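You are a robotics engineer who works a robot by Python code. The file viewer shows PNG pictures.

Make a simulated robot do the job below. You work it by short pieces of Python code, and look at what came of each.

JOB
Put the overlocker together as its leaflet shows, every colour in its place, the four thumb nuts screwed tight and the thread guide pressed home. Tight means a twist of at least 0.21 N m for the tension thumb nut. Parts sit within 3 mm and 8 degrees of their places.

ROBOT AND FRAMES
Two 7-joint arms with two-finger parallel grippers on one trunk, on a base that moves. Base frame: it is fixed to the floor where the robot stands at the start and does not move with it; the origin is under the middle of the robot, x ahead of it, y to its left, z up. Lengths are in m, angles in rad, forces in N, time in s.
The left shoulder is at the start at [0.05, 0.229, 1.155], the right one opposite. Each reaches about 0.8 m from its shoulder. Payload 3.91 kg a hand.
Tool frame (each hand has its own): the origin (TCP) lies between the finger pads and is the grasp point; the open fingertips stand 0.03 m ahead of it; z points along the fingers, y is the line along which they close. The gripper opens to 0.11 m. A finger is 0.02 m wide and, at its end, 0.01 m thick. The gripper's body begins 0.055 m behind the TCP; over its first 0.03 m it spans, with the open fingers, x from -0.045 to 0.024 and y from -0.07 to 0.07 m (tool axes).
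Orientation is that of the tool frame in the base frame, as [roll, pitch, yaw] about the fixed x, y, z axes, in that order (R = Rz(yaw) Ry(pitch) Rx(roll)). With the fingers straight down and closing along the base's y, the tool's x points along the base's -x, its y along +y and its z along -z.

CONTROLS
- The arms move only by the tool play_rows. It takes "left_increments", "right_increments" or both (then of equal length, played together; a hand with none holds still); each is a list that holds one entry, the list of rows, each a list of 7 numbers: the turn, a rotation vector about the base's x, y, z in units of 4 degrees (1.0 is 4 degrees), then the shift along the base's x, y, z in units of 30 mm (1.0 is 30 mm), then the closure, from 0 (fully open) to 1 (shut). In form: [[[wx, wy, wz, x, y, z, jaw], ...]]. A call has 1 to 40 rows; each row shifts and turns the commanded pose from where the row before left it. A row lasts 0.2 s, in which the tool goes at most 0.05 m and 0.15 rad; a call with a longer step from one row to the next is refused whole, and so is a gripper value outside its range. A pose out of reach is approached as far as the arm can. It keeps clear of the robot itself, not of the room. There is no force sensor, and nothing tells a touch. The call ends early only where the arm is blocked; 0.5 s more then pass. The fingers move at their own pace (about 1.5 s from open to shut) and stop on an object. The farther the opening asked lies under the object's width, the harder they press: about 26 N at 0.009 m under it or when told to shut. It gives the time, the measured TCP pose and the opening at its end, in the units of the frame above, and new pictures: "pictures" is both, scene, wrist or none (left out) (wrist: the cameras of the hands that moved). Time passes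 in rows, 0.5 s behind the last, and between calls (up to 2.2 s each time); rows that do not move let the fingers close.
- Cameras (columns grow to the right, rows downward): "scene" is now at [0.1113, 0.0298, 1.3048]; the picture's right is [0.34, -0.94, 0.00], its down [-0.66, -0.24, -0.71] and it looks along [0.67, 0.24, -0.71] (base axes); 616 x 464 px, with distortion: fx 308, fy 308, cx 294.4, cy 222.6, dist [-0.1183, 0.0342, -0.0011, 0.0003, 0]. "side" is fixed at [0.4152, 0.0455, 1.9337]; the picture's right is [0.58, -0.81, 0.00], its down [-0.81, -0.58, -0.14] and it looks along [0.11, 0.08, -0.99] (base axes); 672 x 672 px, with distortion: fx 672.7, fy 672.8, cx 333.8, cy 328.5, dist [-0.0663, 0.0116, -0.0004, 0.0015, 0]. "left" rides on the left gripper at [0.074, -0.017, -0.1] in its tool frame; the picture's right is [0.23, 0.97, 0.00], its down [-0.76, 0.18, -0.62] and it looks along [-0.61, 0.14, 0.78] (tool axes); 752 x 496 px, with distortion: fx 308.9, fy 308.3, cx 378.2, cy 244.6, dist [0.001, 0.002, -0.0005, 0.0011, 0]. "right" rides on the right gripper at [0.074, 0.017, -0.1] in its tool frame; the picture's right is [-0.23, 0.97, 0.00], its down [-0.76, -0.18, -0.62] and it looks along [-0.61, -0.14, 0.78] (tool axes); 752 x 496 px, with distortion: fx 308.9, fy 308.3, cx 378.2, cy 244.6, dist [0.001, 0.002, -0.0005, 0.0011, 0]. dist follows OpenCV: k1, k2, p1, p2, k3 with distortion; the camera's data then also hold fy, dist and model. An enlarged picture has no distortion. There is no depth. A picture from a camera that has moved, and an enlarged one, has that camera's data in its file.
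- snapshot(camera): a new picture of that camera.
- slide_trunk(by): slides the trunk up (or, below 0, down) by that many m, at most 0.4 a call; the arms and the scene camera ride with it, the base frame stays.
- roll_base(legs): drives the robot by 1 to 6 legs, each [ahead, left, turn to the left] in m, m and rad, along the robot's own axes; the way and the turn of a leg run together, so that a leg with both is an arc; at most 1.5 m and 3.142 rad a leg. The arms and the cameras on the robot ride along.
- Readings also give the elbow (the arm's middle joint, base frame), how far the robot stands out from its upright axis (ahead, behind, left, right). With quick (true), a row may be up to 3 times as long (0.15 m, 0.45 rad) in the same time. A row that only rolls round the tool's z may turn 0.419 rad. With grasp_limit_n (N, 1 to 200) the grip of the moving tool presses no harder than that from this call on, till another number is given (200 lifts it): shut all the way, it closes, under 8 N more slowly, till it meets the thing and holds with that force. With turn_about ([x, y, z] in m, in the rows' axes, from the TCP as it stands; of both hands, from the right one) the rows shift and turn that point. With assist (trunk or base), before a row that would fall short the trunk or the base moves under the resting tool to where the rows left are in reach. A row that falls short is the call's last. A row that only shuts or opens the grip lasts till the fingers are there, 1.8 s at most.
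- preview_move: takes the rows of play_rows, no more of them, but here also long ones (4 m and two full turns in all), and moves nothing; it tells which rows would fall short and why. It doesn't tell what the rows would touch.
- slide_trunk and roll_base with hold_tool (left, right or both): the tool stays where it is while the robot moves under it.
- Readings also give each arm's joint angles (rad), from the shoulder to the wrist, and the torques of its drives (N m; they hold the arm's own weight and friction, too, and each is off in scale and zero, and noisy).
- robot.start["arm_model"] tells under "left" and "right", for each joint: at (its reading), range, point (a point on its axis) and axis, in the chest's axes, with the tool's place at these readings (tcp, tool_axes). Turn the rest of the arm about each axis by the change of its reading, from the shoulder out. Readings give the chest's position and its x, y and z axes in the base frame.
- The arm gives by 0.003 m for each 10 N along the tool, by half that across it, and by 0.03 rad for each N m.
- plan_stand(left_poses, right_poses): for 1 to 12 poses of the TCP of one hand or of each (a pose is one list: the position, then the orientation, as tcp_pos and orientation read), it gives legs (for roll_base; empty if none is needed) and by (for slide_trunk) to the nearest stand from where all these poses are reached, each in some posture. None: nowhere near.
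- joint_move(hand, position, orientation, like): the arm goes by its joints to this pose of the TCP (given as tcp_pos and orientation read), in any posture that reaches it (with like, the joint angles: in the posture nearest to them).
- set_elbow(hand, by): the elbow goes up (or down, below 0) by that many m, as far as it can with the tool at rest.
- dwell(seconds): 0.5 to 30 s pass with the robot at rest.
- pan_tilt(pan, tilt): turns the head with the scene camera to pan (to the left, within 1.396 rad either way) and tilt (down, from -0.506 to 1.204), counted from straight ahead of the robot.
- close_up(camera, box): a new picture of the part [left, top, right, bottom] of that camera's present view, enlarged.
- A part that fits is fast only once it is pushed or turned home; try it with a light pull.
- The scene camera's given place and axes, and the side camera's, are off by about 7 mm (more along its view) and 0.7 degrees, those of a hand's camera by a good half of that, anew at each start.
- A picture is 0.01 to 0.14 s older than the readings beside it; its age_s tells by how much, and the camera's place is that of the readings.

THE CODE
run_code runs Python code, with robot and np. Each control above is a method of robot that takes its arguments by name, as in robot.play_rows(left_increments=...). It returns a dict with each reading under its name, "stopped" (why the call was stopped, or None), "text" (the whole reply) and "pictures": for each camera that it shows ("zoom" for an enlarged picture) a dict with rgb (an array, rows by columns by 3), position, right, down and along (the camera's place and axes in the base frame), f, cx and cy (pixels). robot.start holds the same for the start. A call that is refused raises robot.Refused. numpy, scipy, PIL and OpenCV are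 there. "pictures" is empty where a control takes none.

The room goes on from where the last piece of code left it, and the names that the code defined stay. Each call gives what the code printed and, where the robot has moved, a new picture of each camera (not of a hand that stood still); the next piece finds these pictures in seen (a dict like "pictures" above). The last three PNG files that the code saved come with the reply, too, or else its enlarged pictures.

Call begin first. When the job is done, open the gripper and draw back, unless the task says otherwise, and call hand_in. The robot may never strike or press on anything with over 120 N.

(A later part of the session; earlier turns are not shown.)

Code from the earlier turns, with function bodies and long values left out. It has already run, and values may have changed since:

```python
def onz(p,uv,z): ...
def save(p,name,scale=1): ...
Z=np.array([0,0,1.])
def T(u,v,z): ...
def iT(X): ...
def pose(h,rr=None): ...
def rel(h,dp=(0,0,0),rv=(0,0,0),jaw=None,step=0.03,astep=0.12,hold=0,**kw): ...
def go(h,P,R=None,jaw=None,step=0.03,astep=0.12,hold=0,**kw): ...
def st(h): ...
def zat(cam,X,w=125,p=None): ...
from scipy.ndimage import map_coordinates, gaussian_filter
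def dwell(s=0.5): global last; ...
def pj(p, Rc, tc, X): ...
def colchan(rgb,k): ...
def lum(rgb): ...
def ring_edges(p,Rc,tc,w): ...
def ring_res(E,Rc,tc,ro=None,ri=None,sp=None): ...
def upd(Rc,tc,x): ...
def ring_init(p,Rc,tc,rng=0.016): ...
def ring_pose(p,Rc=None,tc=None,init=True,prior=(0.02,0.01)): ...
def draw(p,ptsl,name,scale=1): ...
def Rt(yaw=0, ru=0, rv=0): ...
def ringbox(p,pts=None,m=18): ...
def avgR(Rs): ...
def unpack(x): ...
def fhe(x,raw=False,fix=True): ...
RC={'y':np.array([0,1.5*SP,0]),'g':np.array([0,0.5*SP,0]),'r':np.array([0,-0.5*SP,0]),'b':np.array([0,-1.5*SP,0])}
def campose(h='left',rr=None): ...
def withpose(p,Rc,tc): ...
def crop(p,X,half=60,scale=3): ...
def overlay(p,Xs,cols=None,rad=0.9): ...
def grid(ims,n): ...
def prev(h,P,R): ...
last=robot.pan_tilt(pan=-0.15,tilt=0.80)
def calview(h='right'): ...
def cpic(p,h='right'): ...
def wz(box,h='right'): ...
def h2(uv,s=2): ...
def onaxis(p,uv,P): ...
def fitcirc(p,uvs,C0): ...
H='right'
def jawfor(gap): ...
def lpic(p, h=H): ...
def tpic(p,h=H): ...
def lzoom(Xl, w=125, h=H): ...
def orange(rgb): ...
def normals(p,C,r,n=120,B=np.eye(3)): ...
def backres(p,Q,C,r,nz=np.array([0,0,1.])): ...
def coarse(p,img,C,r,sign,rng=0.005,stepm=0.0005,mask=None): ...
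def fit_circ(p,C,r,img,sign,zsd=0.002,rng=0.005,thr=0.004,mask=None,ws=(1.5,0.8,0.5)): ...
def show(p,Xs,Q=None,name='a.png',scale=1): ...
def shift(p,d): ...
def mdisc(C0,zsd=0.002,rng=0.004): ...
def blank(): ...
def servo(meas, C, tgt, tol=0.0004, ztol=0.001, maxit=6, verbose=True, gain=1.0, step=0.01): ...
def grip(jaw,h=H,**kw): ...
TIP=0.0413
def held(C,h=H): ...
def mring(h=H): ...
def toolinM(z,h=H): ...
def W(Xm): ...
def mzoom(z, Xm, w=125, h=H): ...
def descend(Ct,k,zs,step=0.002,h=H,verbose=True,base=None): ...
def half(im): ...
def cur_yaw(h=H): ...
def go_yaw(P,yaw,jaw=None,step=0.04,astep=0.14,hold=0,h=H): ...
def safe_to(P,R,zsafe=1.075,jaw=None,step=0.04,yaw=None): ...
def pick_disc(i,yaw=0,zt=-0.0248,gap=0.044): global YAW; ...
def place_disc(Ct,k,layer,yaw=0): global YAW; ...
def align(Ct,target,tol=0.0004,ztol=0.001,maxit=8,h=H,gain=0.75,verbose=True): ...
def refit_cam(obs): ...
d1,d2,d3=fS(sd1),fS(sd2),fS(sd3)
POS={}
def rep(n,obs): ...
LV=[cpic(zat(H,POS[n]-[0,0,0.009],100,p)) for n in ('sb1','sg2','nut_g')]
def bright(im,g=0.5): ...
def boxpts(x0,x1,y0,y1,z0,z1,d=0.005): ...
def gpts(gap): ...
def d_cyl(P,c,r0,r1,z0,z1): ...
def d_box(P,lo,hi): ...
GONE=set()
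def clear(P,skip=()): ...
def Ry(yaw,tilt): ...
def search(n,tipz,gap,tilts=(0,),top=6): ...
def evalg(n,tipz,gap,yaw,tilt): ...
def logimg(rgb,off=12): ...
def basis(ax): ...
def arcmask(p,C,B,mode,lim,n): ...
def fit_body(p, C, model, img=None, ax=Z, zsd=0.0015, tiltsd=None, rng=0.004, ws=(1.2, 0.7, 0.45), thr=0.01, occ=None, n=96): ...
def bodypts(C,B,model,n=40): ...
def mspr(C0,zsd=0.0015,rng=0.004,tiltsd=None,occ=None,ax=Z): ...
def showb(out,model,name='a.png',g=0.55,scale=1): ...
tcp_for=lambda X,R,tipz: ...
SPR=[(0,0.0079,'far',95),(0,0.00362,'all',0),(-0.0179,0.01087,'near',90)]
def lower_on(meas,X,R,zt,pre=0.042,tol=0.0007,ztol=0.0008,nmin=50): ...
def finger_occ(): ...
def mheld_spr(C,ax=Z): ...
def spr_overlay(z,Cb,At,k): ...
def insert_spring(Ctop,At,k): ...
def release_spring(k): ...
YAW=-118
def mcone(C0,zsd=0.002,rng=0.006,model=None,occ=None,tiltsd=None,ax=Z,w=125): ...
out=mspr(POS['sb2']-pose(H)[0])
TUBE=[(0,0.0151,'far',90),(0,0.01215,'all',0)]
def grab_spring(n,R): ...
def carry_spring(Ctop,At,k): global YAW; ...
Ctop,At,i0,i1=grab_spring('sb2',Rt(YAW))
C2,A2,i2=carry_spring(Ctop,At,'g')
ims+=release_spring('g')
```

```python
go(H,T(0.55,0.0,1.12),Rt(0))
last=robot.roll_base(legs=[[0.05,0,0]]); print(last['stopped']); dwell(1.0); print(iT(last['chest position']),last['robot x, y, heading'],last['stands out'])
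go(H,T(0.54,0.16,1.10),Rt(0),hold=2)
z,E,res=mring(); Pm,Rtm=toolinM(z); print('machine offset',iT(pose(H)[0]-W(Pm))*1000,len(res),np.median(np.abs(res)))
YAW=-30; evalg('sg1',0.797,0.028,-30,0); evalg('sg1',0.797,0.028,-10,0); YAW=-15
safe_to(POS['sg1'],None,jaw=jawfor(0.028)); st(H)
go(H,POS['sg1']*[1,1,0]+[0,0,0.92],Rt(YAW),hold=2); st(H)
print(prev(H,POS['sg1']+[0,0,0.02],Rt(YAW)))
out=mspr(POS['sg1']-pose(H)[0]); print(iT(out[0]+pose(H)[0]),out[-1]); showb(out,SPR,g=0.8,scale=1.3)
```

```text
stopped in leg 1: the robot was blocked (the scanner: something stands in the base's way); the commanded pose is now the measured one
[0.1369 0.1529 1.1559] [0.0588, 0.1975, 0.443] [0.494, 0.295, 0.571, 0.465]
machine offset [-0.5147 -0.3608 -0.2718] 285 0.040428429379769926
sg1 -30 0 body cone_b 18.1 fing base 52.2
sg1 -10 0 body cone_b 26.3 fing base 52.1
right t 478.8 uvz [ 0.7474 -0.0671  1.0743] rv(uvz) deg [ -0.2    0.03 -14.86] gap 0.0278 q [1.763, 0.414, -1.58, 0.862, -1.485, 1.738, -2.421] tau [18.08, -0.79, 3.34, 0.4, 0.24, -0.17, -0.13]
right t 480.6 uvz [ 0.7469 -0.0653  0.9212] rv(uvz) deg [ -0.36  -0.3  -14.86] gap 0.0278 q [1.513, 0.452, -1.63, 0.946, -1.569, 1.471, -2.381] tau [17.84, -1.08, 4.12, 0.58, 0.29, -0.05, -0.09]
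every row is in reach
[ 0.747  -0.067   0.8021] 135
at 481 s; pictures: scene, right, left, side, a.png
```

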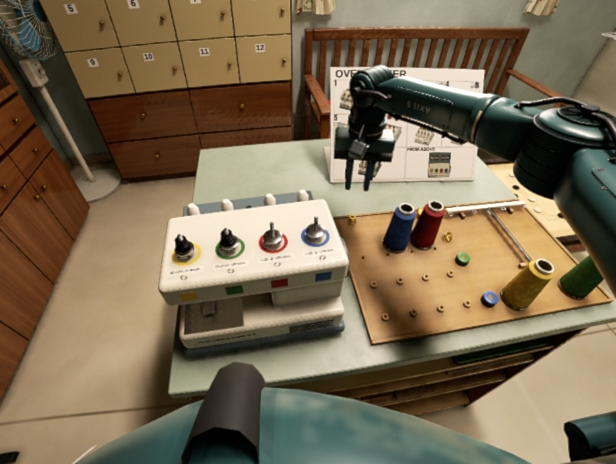

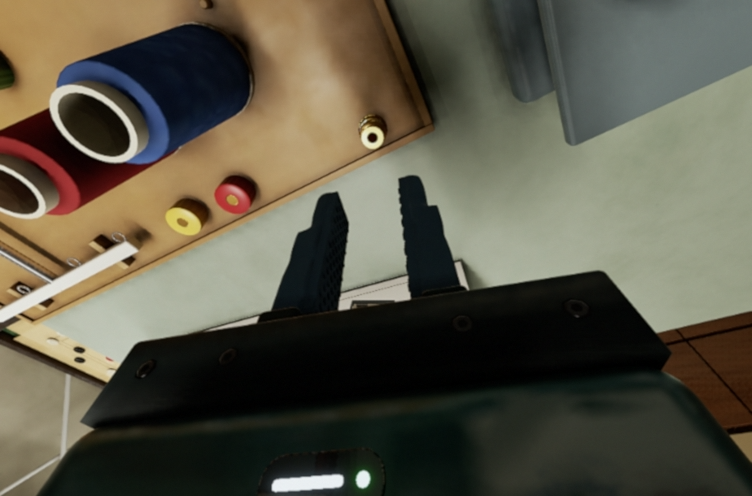

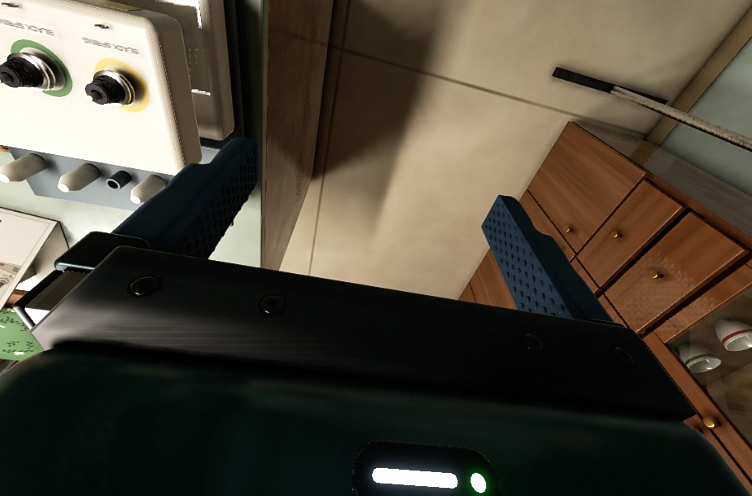

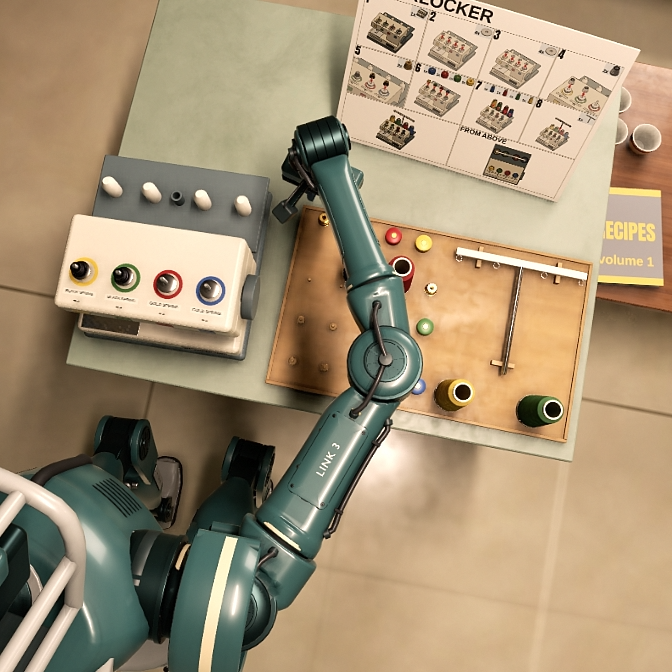

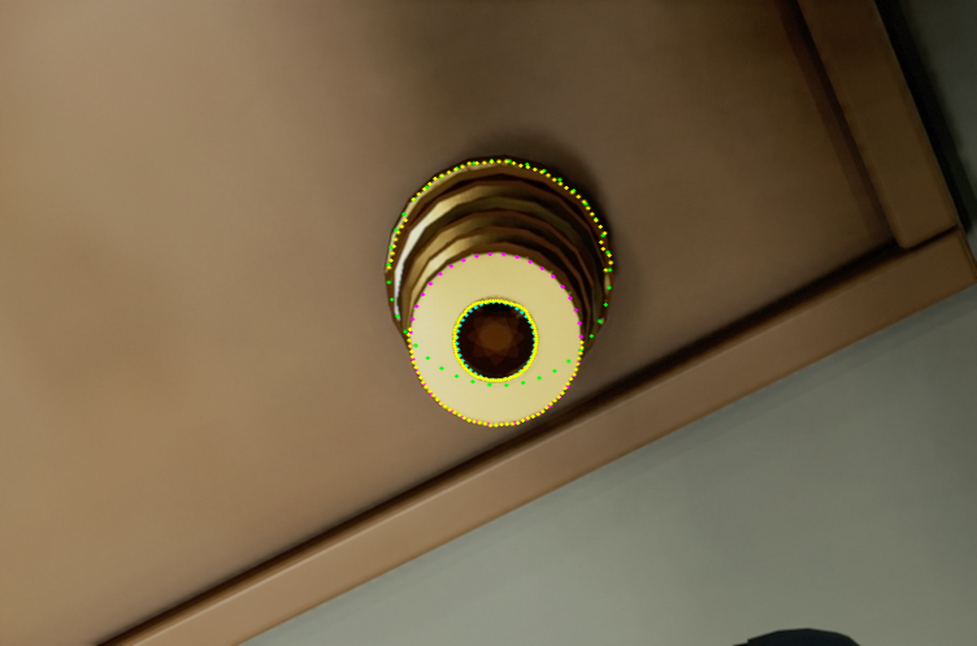

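```python
go(H,POS['sg1']+[0,0,0.05],Rt(YAW),step=0.015,hold=2); st(H)
C0=POS['sg1']-pose(H)[0]; q=lzoom(C0-[0,0,0.008]); ims=[]
def linimg(rgb): return gaussian_filter(rgb.astype(float),(0.8,0.8,0))/80
for nm,model,img in [('all lin',[(0,0.0079,'all',0),(0,0.00375,'all',0),(-0.0179,0.01087,'near',90)],linimg(q['rgb'])),('cap lin',[(0,0.0079,'all',0),(0,0.00375,'all',0)],linimg(q['rgb'])),('old',SPR,None)]:
    C,B,Q,res=fit_body(q,C0,model,img=img); print(nm,iT(C+pose(H)[0]),(np.abs(res)<0.18).sum(),len(res))
    ims.append(showb((C,q,Q,B,0),SPR,None,0.8)[60:440,180:580])
save(grid(ims,3),'a.png',1.25)
```

```text
right t 482.1 uvz [ 0.7472 -0.0688  0.8551] rv(uvz) deg [  0.19   0.26 -15.26] gap 0.0278 q [1.401, 0.414, -1.644, 0.852, -1.59, 1.365, -2.424] tau [17.9, -0.45, 3.67, 1.01, 0.27, -0.19, -0.09]
all lin [ 0.7468 -0.0671  0.8048] 158 226
cap lin [ 0.7463 -0.0669  0.8058] 141 182
old [ 0.7469 -0.0672  0.8048] 126 189
at 482 s; pictures: scene, right, side, a.png
```

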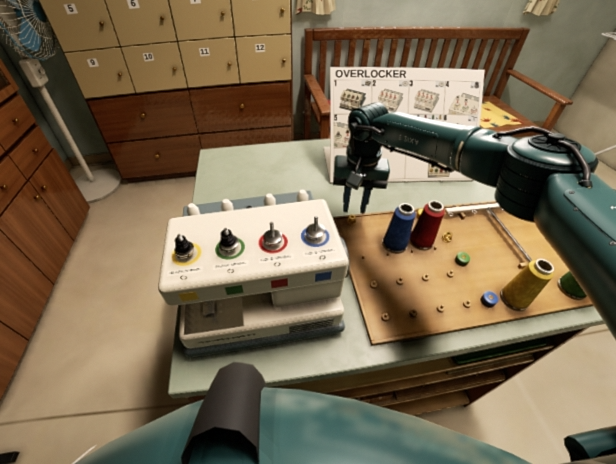

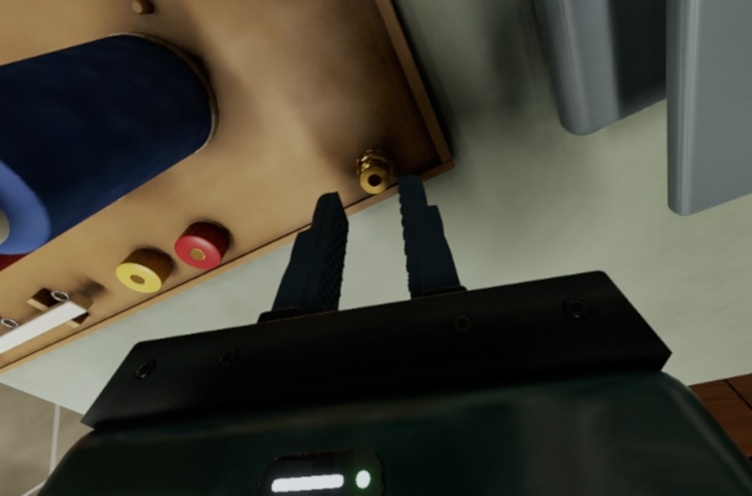

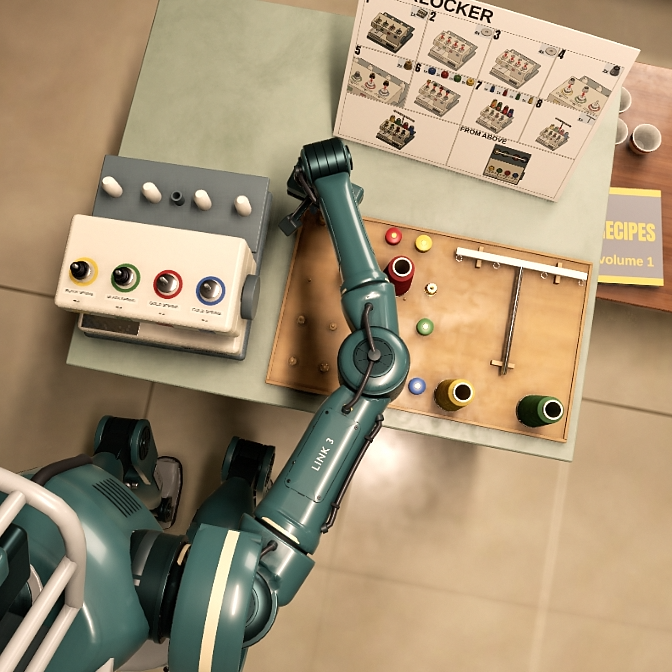

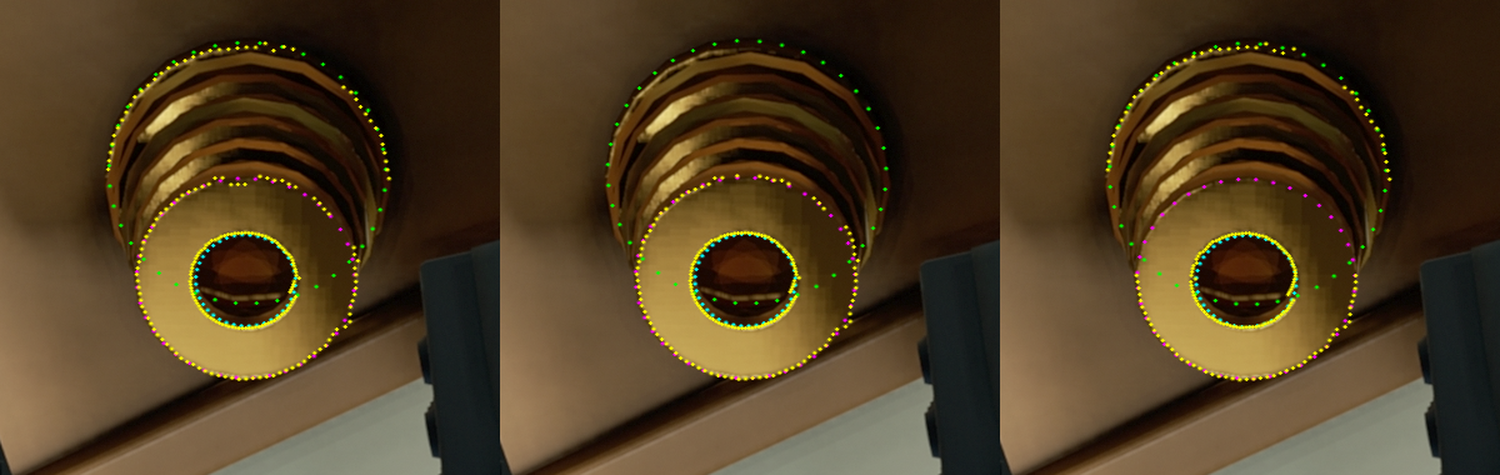

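```python
SPR=[(0,0.0079,'far',95),(0,0.0038,'all',0),(-0.0179,0.01087,'near',90)]
POS['sg1']=T(0.7467,-0.067,0.8058)
Ctop,At,i0,i1=grab_spring('sg1',Rt(YAW))
C2,A2,i2=carry_spring(Ctop,At,'r')
save(grid([i0,i1,i2],3),'a.png')
```

```text
err mm [ 0.55 -1.53 -6.6 ] 171
  err mm [0.21 0.13 1.1 ] 155
  err mm [-0.53 -1.   -0.71] 135
  err mm [ 0.85 -0.61 -0.96] 141
  err mm [-0.39  0.09  0.3 ] 143
held [ 0.1841 -0.2573 21.2431] [0.4067 0.7625] 143 0.0187
over stud [-0.2892 -0.3636 21.997 ] [ 0.7182 -0.5456] 136 0.0187
at 495 s; pictures: scene, right, side, a.png
```

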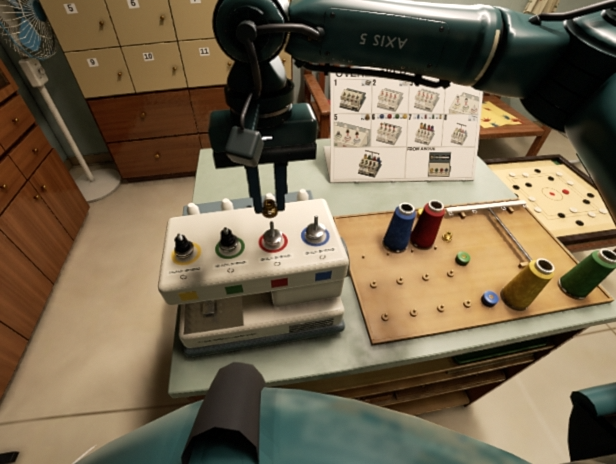

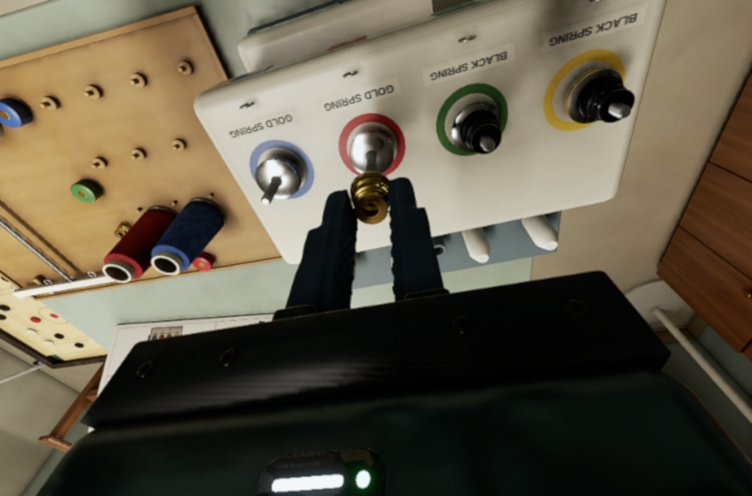

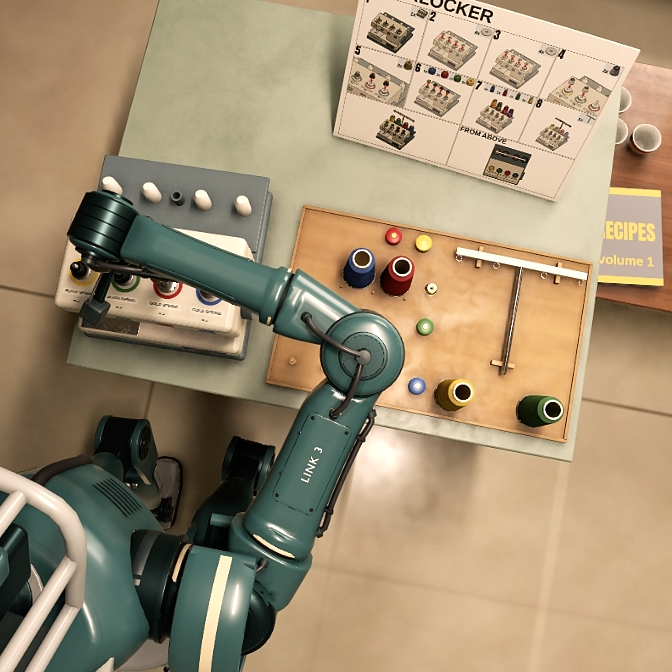

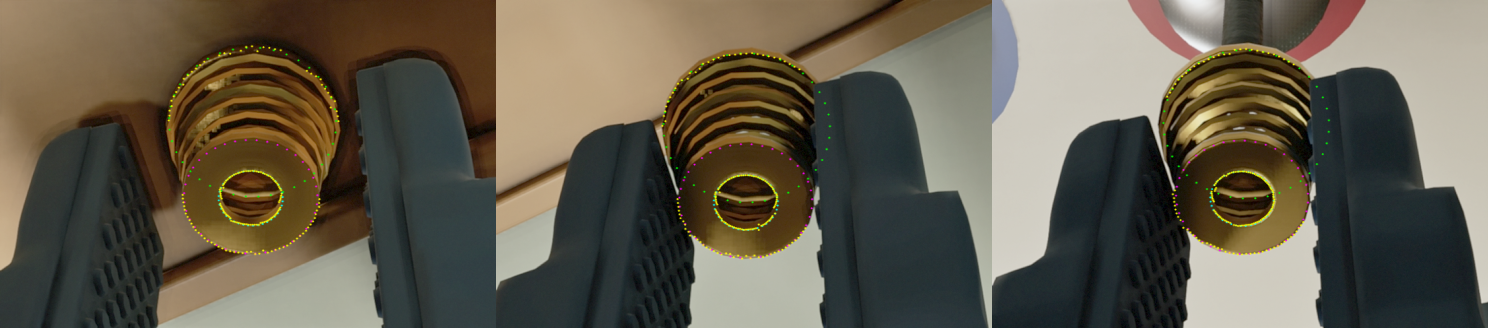

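```python
ims=insert_spring((Ctop+C2)/2*[1,0.5,1],np.array([0,0,-1.]),'r')
ims+=release_spring('r')
for a in [(-105,0),(-110,0),(-115,0),(-275,-10),(-275,-15)]: evalg('sg2',0.797,0.028,*a)
YAW=-112; safe_to(POS['sg2'],None,jaw=jawfor(0.028)); st(H)
POS['sg2']=onz(d1,(555,283),0.806)
go(H,POS['sg2']*[1,1,0]+[0,0,0.96],Rt(YAW),hold=2); st(H)
out=mspr(POS['sg2']-pose(H)[0]); print(iT(out[0]+pose(H)[0]),out[-1]); ims.append(half(showb(out,SPR,None,g=0.8)))
o=mcone(POS['cone_r']-pose(H)[0]); print(iT(o[0]+pose(H)[0]),iT(POS['cone_r']),o[-1]); ims.append(half(showb(o,TUBE,None,1)))
save(grid(ims,3),'a.png')
```

```text
err mm [-1.95 -0.44 -4.39] tilt [ 0.1  -0.08] 261 0.046
  err mm [-0.74  0.4  -5.43] tilt [ 0.1  -0.06] 245 0.044
  err mm [ 0.65  0.5  -1.12] tilt [ 0.09 -0.04] 240 0.046
  err mm [-1.19 -0.57 -1.23] tilt [ 0.09 -0.07] 233 0.042
  err mm [-0.02  0.19 -0.15] tilt [ 0.09 -0.04] 221 0.04
  at mm [-0.33  0.   37.84] aim z 37.3 214 gap 0.0187
  at mm [ 0.8  -0.14 30.31] aim z 27.5 200 gap 0.0172
  at mm [ 0.24 -0.65 18.16] aim z 21.0 215 gap 0.0169
  at mm [ 0.25 -0.46 14.9 ] aim z 15.2 185 gap 0.0169
spring top at [ 2.72 -0.94 28.22]
sg2 -105 0 body cone_r 13.5 fing nut_g 22.3
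sg2 -110 0 body cone_r 12.2 fing cone_r 21.6
sg2 -115 0 body cone_r 10.4 fing cone_r 19.8
sg2 -275 -10 body cone_r 11.8 fing nut_g 23.4
sg2 -275 -15 body cone_r 20.0 fing nut_g 23.3
right t 509.9 uvz [ 0.6561 -0.2746  1.0705] rv(uvz) deg [  -0.19    0.41 -112.16] gap 0.0279 q [1.852, 1.002, -1.669, 1.232, -1.47, 1.754, -0.946] tau [13.76, -2.82, 4.59, 0.32, 0.2, -0.15, -0.09]
right t 511.2 uvz [ 0.6611 -0.2685  0.962 ] rv(uvz) deg [   0.34   -0.14 -111.99] gap 0.0279 q [1.662, 1.025, -1.728, 1.292, -1.504, 1.501, -0.92] tau [12.67, -2.12, 5.26, 0.0, 0.34, -0.22, -0.17]
[ 0.6561 -0.2726  0.7978] 172
[ 0.661  -0.2087  0.8981] [ 0.6609 -0.209   0.8977] 91
at 511 s; pictures: scene, right, side, a.png
```

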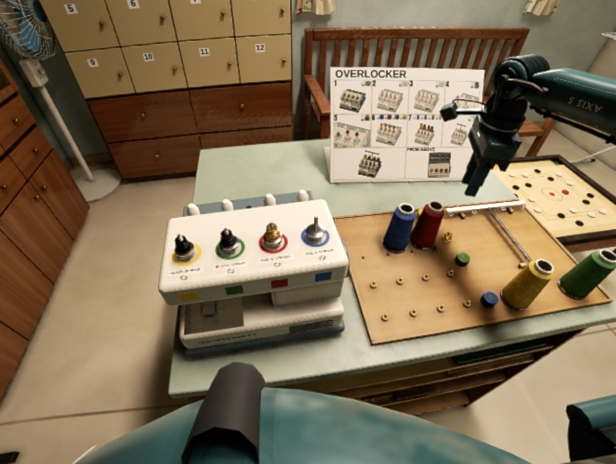

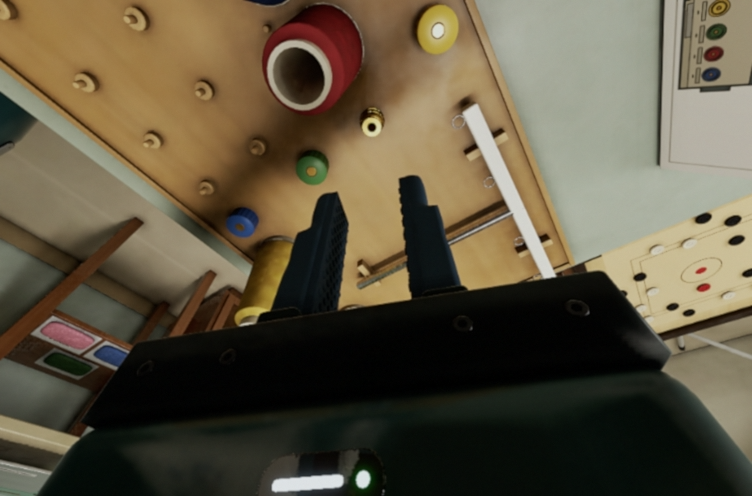

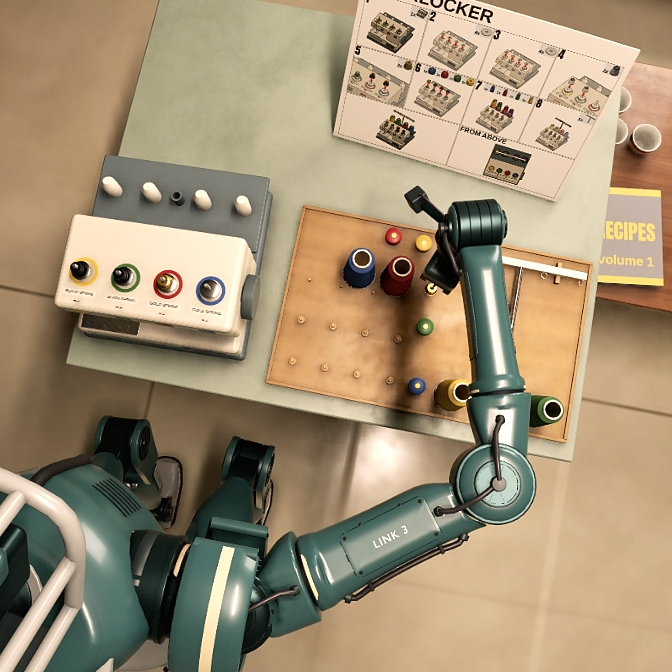

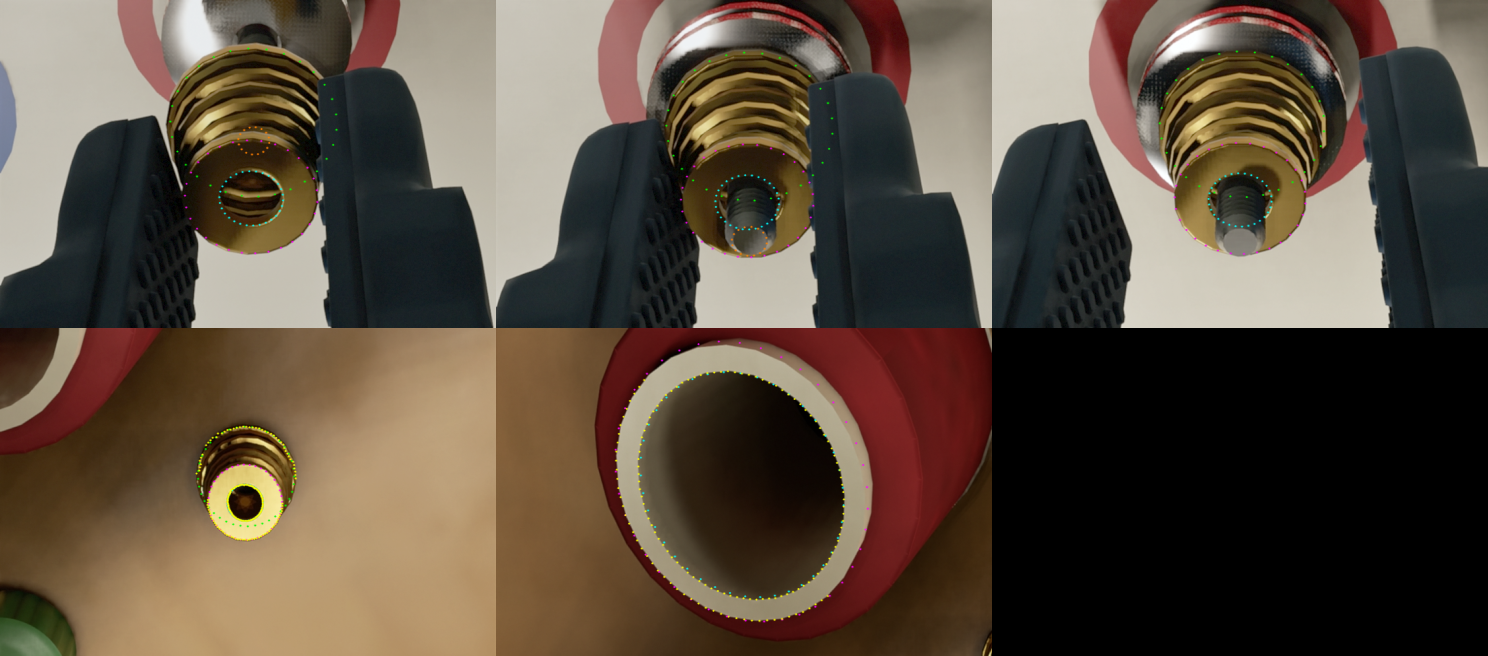

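```python
CAPM=[(0,0.0079,'all',0),(0,0.0038,'all',0)]
mspr_black=mspr
def mspr(C0,zsd=0.0015,rng=0.004,tiltsd=None,occ=None,ax=Z):
    q=lzoom(C0-[0,0,0.008]); C,B,Q,res=fit_body(q,C0,CAPM,img=linimg(q['rgb']),zsd=zsd,rng=rng,tiltsd=None,occ=occ,ax=ax)
    print('     top z',round((C+pose(H)[0])[2],4))
    return C,q,Q,B,int((np.abs(res)<0.18).sum())
POS['sg2']=T(0.6570,-0.2715,0.806)
Ctop,At,i0,i1=grab_spring('sg2',Rt(YAW))
C2,A2,i2=carry_spring(Ctop,At,'b')
save(grid([i0,i1,i2],3),'a.png')
```

```text
top z 0.8067
  err mm [ 0.48  0.38 -5.01] 157
     top z 0.8059
  err mm [ 0.49  0.36 -0.98] 150
     top z 0.8069
  err mm [ 0.65  0.57 -1.83] 153
     top z 0.8046
  err mm [-0.52 -0.47  0.12] 161
     top z 0.8568
held [-0.1934  0.0895 21.5714] [ 0.0001 -0.1486] 146 0.0177
     top z 1.0374
over stud [-1.0467 -0.073  22.8835] [ 0.0002 -0.1486] 130 0.0177
at 527 s; pictures: scene, right, side, a.png
```

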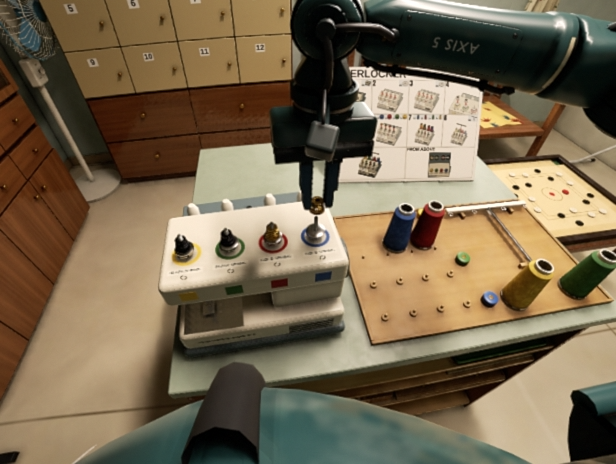

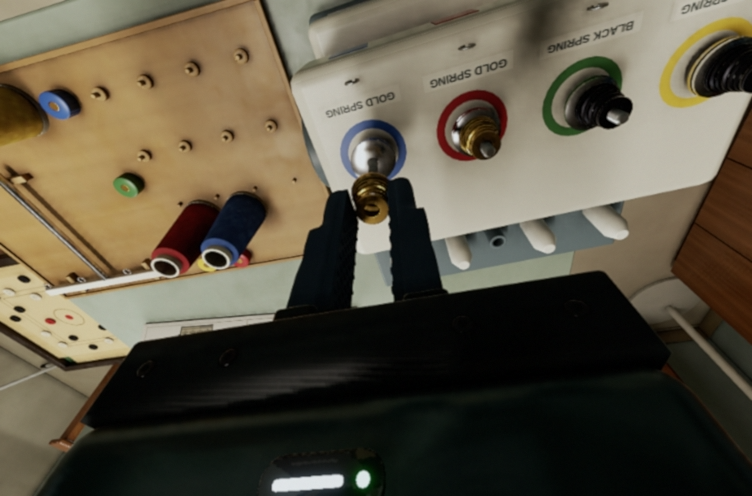

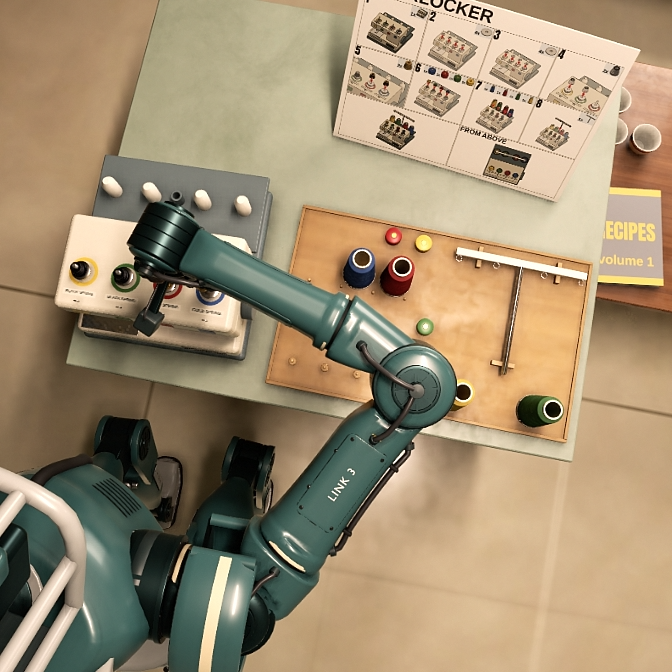

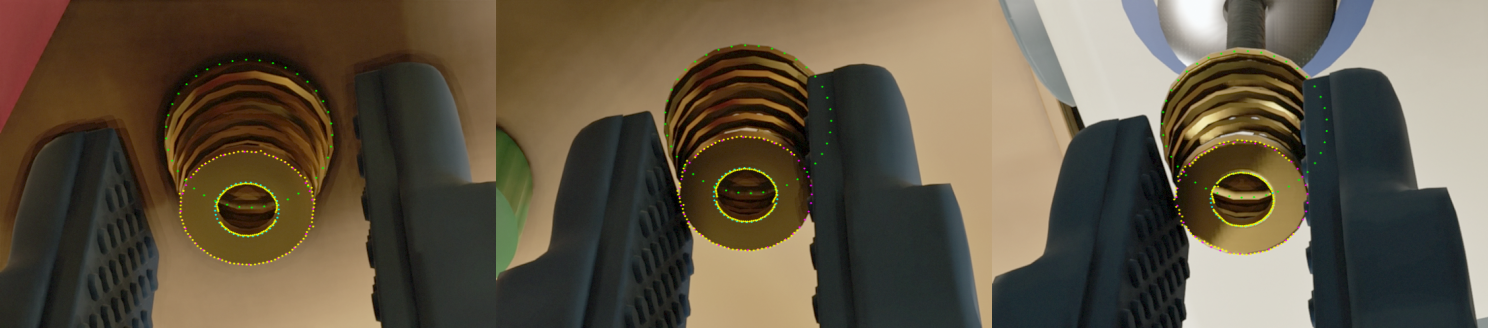

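```python
ims=insert_spring(Ctop*0.75+C2*0.25,np.array([0,0,-1.]),'b')
ims+=release_spring('b')
save(grid(ims,3),'a.png')
go(H,T(0.56,-0.05,1.10),Rt(0))
save(zat('scene',W([0,0,0.01]),180),'b.png',1.8)
for n in ('nut_y','nut_g','nut_r','nut_b'): search(n,0.795,0.040,top=8)
```

```text
err mm [ 1.36 -0.49 -3.95] tilt [-0.08  0.27] 281 0.045
  err mm [ 0.51  0.79 -0.82] tilt [-0.13  0.25] 248 0.043
  err mm [ 0.2  -0.14 -0.9 ] tilt [-0.11  0.26] 247 0.048
  at mm [ 1.01  0.25 37.18] aim z 37.3 257 gap 0.0177
  at mm [-0.19  0.42 27.35] aim z 27.5 209 gap 0.0177
  at mm [-0.02 -0.6  20.83] aim z 21.0 182 gap 0.0177
  at mm [ 1.01  0.16 15.52] aim z 15.2 192 gap 0.0176
spring top at [ 3.86 -0.56 27.55]
nut_y
    (np.float64(15.8), -60, 0, 'cone_b', np.float64(15.8), 'nut_r', np.float64(18.4))
    (np.float64(15.6), -50, 0, 'cone_b', np.float64(15.6), 'nut_r', np.float64(13.2))
    (np.float64(15.3), -40, 0, 'cone_b', np.float64(15.3), 'nut_r', np.float64(8.7))
    (np.float64(14.2), 0, 0, 'cone_r', np.float64(15.3), 'nut_r', np.float64(7.1))
    (np.float64(13.8), -10, 0, 'cone_r', np.float64(15.3), 'nut_r', np.float64(6.9))
    (np.float64(12.8), -30, 0, 'cone_b', np.float64(15.3), 'nut_r', np.float64(6.4))
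    (np.float64(12.8), -210, 0, 'cone_r', np.float64(13.7), 'nut_r', np.float64(6.4))
    (np.float64(11.6), 10, 0, 'cone_r', np.float64(15.3), 'nut_r', np.float64(5.8))
nut_g
    (np.float64(32.6), -170, 0, 'cone_r', np.float64(32.6), 'cone_r', np.float64(43.7))
    (np.float64(23.4), -180, 0, 'cone_r', np.float64(23.4), 'cone_r', np.float64(38.2))
    (np.float64(21.6), 10, 0, 'cone_r', np.float64(21.6), 'cone_r', np.float64(43.7))
    (np.float64(21.5), -290, 0, 'cone_r', np.float64(21.5), 'cone_r', np.float64(45.3))
    (np.float64(21.3), -160, 0, 'cone_r', np.float64(21.3), 'cone_r', np.float64(50.0))
    (np.float64(20.1), -280, 0, 'cone_r', np.float64(20.1), 'cone_r', np.float64(39.5))
    (np.float64(17.4), 0, 0, 'cone_r', np.float64(17.4), 'cone_r', np.float64(38.2))
    (np.float64(17.2), 20, 0, 'cone_y', np.float64(17.2), 'cone_r', np.float64(50.0))
nut_r
    (np.float64(14.2), 0, 0, 'cone_b', np.float64(15.3), 'nut_y', np.float64(7.1))
    (np.float64(13.8), -10, 0, 'cone_b', np.float64(15.3), 'nut_y', np.float64(6.9))
    (np.float64(11.6), 10, 0, 'cone_b', np.float64(15.3), 'nut_y', np.float64(5.8))
    (np.float64(11.3), -20, 0, 'cone_b', np.float64(15.3), 'nut_y', np.float64(5.7))
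    (np.float64(11.2), -170, 0, 'cone_r', np.float64(11.2), 'nut_y', np.float64(5.8))
    (np.float64(9.6), -30, 0, 'cone_r', np.float64(9.6), 'nut_y', np.float64(6.4))
    (np.float64(9.4), -180, 0, 'cone_r', np.float64(9.4), 'nut_y', np.float64(7.1))
    (np.float64(6.2), 20, 0, 'cone_b', np.float64(6.2), 'nut_y', np.float64(6.1))
nut_b
    (np.float64(12.5), -270, 0, 'cone_y', np.float64(12.5), 'cone_y', np.float64(24.4))
    (np.float64(12.3), -280, 0, 'cone_y', np.float64(12.3), 'cone_y', np.float64(23.6))
    (np.float64(10.9), -260, 0, 'cone_y', np.float64(10.9), 'cone_y', np.float64(20.5))
    (np.float64(10.2), -290, 0, 'cone_y', np.float64(10.2), 'cone_y', np.float64(19.8))
    (np.float64(7.4), -250, 0, 'cone_y', np.float64(7.4), 'cone_y', np.float64(16.8))
    (np.float64(6.4), -300, 0, 'cone_y', np.float64(6.4), 'cone_y', np.float64(15.9))
    (np.float64(2.3), -240, 0, 'cone_y', np.float64(2.3), 'cone_y', np.float64(11.7))
    (np.float64(-4.4), -230, 0, 'cone_y', np.float64(-4.4), 'cone_y', np.float64(5.4))
at 538 s; pictures: scene, right, side, a.png, b.png
```

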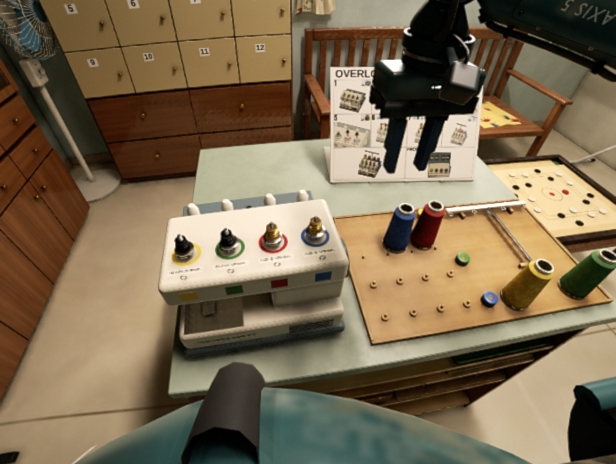

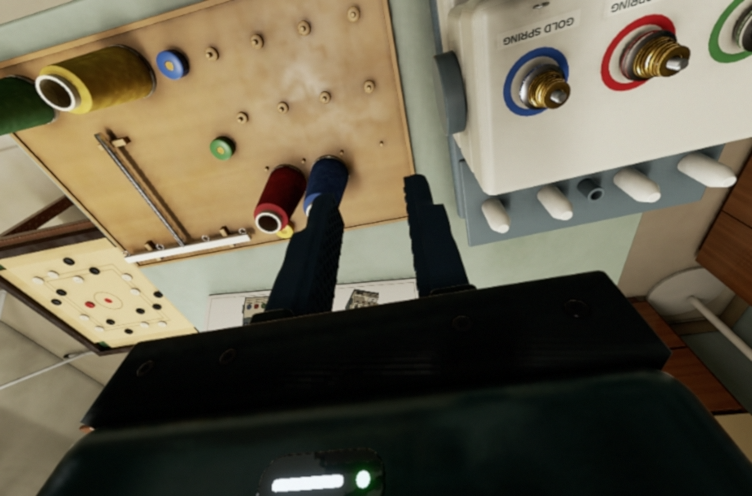

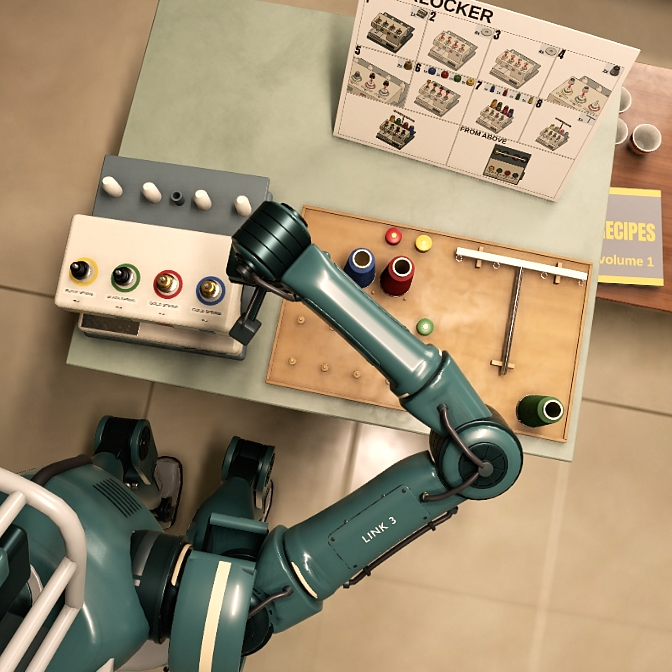

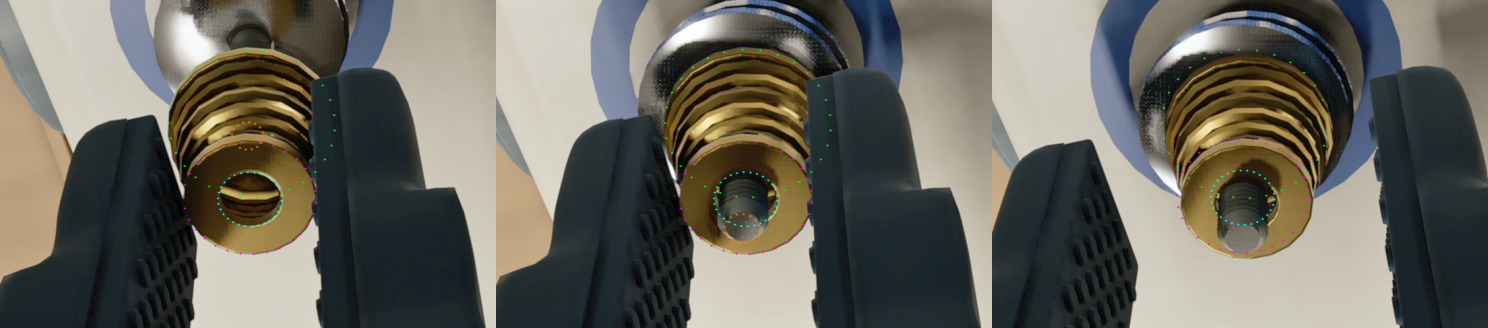

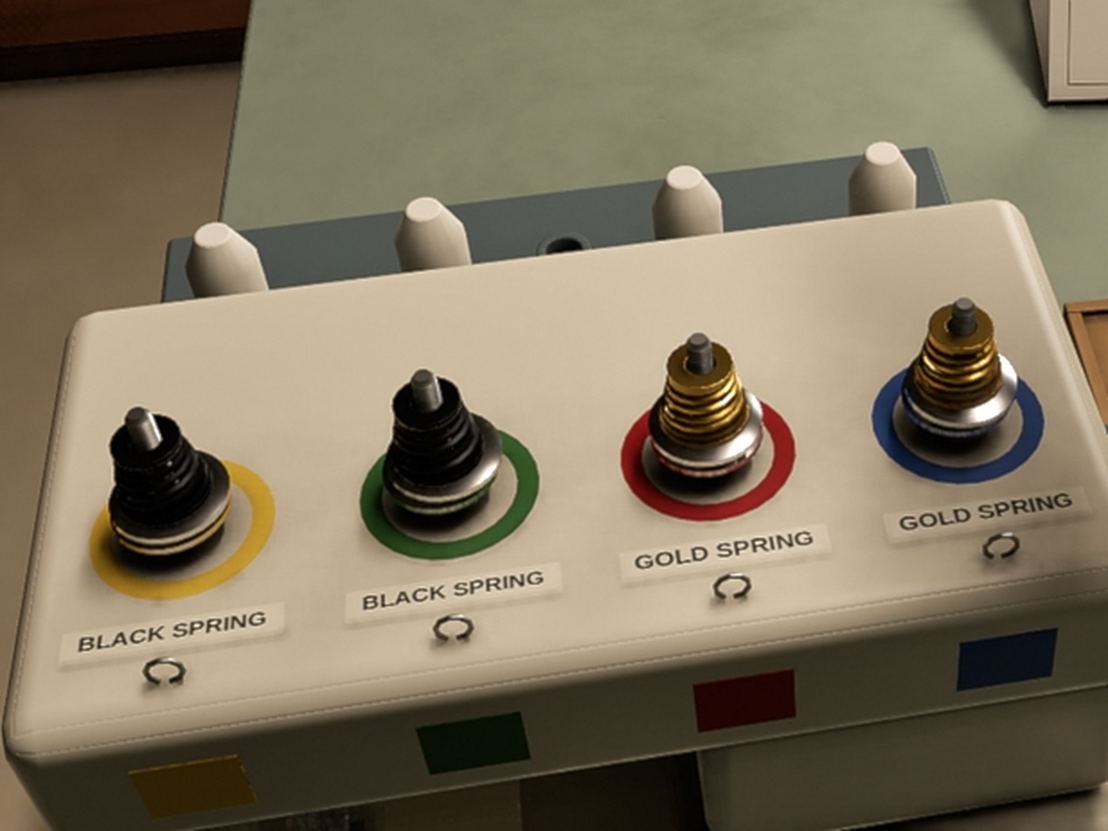

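```python
q=crop(LV[2],POS['nut_g']-[0,0,0.009],300,1); s_=0.85
def c_(uv): return (uv[0]/s_-1200,uv[1]/s_)
pt=onz(q,c_((1265,334)),0.8056); print(iT(pt))
print('rim top',fitcirc(q,[c_(u) for u in [(1114,310),(1160,276),(1250,267),(1350,285),(1410,332),(1370,372),(1290,381),(1180,360)]],pt))
print('insert',fitcirc(q,[c_(u) for u in [(1215,332),(1265,316),(1315,337),(1265,353)]],pt))
print('bottom',fitcirc(q,[c_(u) for u in [(1124,162),(1180,128),(1250,122),(1340,140),(1408,180)]],pt))
YAW=5; safe_to(POS['nut_g'],None,jaw=jawfor(0.042))
go(H,POS['nut_g']+[0,0,0.13],Rt(YAW)); go(H,POS['nut_g']+[0,0,0.05],Rt(YAW),step=0.015,hold=2); st(H)
C0=POS['nut_g']-pose(H)[0]; q=lzoom(C0-[0,0,0.008]); qn=q
q=dict(q); q['rgb']=bright(q['rgb'],0.7); save(q,'a.png',1.6)
```

```text
[ 0.5896 -0.273   0.8056]
rim top (array([0.8047, 0.0142]), array([-0.1669, -0.1427,  0.0522,  0.1139,  0.1023,  0.6279,  0.3182, -0.9048]))
insert (array([0.8057, 0.0048]), array([-0.0483, -0.0081,  0.0574, -0.0009]))
bottom (array([0.7878, 0.0142]), array([-0.3186, -0.2601,  0.0717,  0.0136,  0.4934]))
right t 542.7 uvz [ 0.5881 -0.2717  0.8594] rv(uvz) deg [0.03 0.12 5.08] gap 0.0417 q [1.382, 1.211, -1.684, 1.566, -1.635, 1.285, -2.857] tau [11.15, 1.19, 5.34, 0.96, 0.37, -0.05, -0.12]
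at 543 s; pictures: scene, right, side, a.png
```

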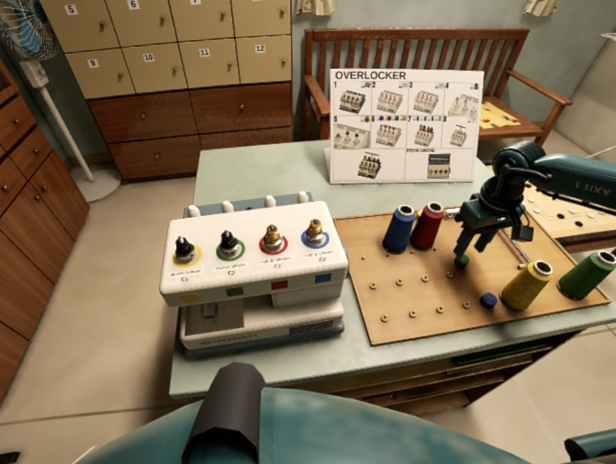

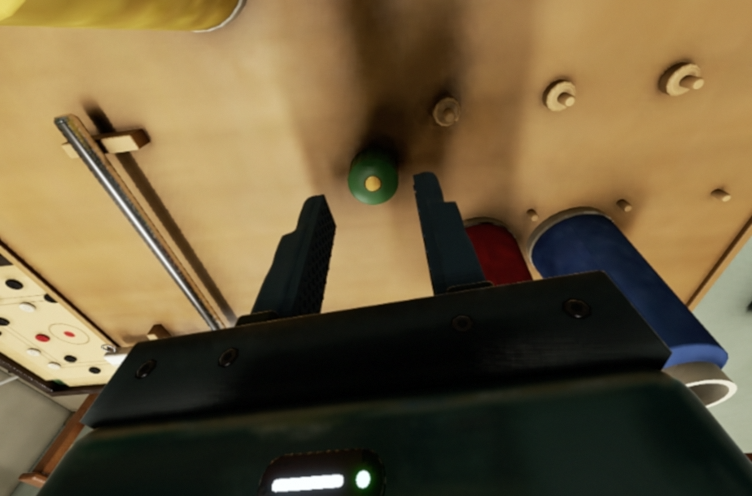

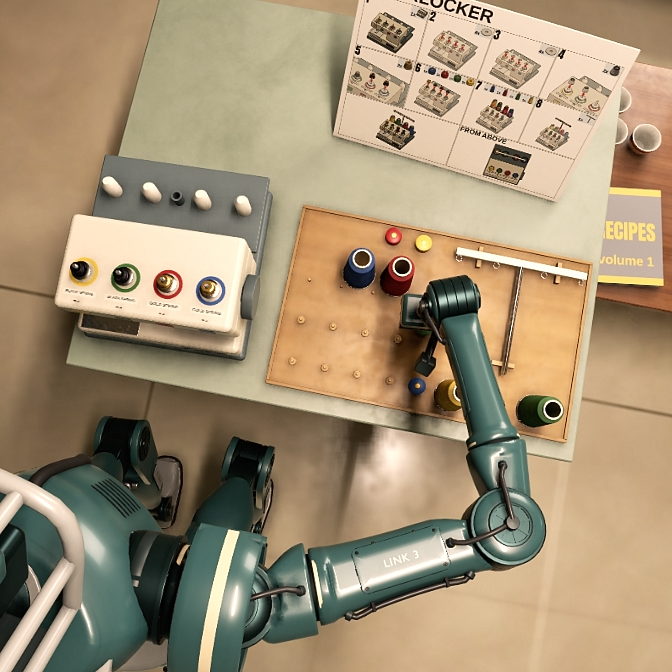

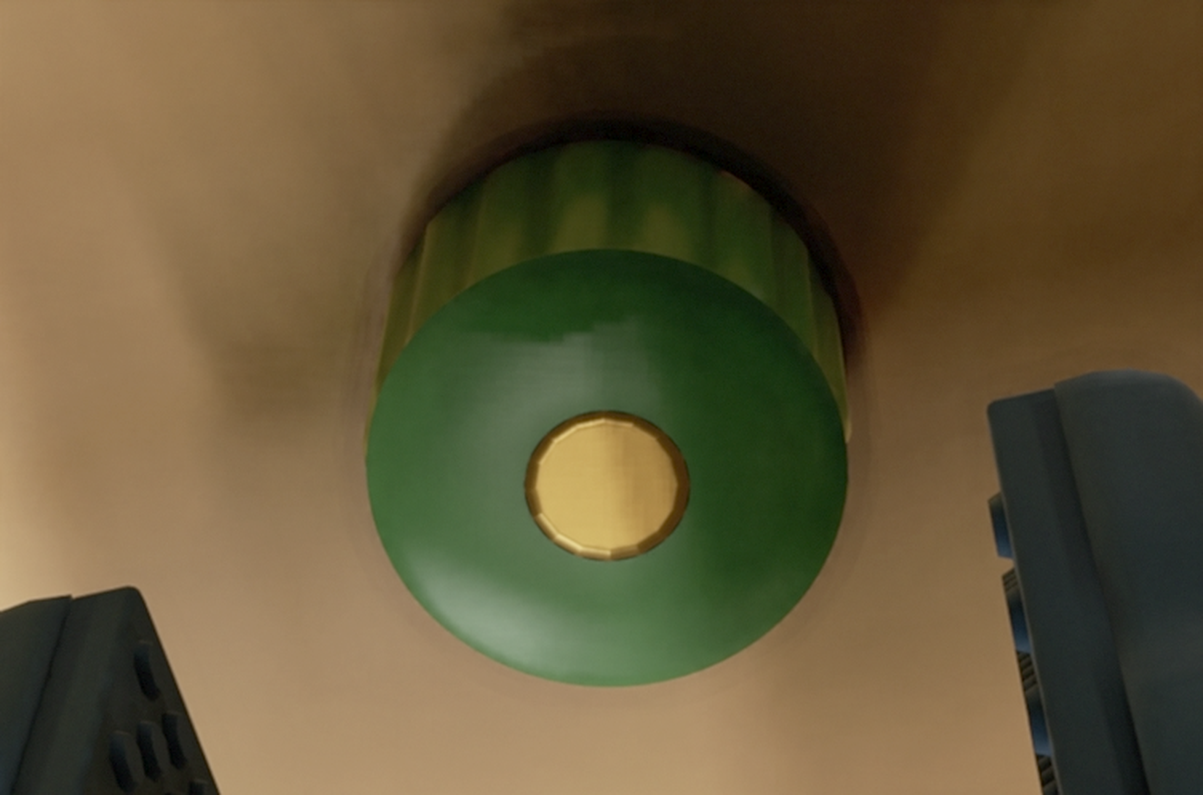

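```python
NUT=[(0,0.0140,'all',0),(0.0007,0.00478,'all',0)]
NUTS=NUT+[(-0.016,0.0141,'near',80)]
def mnut(C0,zsd=0.002,rng=0.004,tiltsd=None,occ=None,ax=Z,model=None):
    q=lzoom(C0-[0,0,0.006]); C,B,Q,res=fit_body(q,C0,model or NUT,img=logimg(q['rgb'],30),zsd=zsd,rng=rng,tiltsd=tiltsd,occ=occ,ax=ax,thr=0.006)
    print('     top z',round((C+pose(H)[0])[2],4))
    return C,q,Q,B,int((np.abs(res)<0.18).sum())
for m in ([NUT[0]],NUT,NUTS):
    out=mnut(C0-[0,0,0.001],model=m); print(iT(out[0]+pose(H)[0]),out[-1],len(out[2]))
i0=showb(out,NUTS,None,0.7)
POS['nut_g']=out[0]+pose(H)[0]
out=lower_on(mnut,POS['nut_g'],Rt(YAW),-0.0175,tol=0.0005); st(H)
save(grid([i0,showb(out,NUTS,None,0.7)],2),'a.png')
```

```text
top z 0.8055
[ 0.5903 -0.2718  0.8055] 94 96
     top z 0.8055
[ 0.5904 -0.2718  0.8055] 170 187
     top z 0.8054
[ 0.5904 -0.2718  0.8054] 203 230
     top z 0.8049
  err mm [ 0.03 -0.68 -3.1 ] 174
     top z 0.8057
  err mm [-1.63  0.44 -0.54] 179
     top z 0.8052
  err mm [0.42 0.11 0.47] 171
right t 546.0 uvz [ 0.589  -0.2705  0.8222] rv(uvz) deg [0.03 0.12 5.08] gap 0.0417 q [1.316, 1.176, -1.689, 1.513, -1.651, 1.215, -2.866] tau [10.95, 1.66, 5.06, 0.8, 0.35, -0.08, -0.17]
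at 546 s; pictures: scene, right, side, a.png
```

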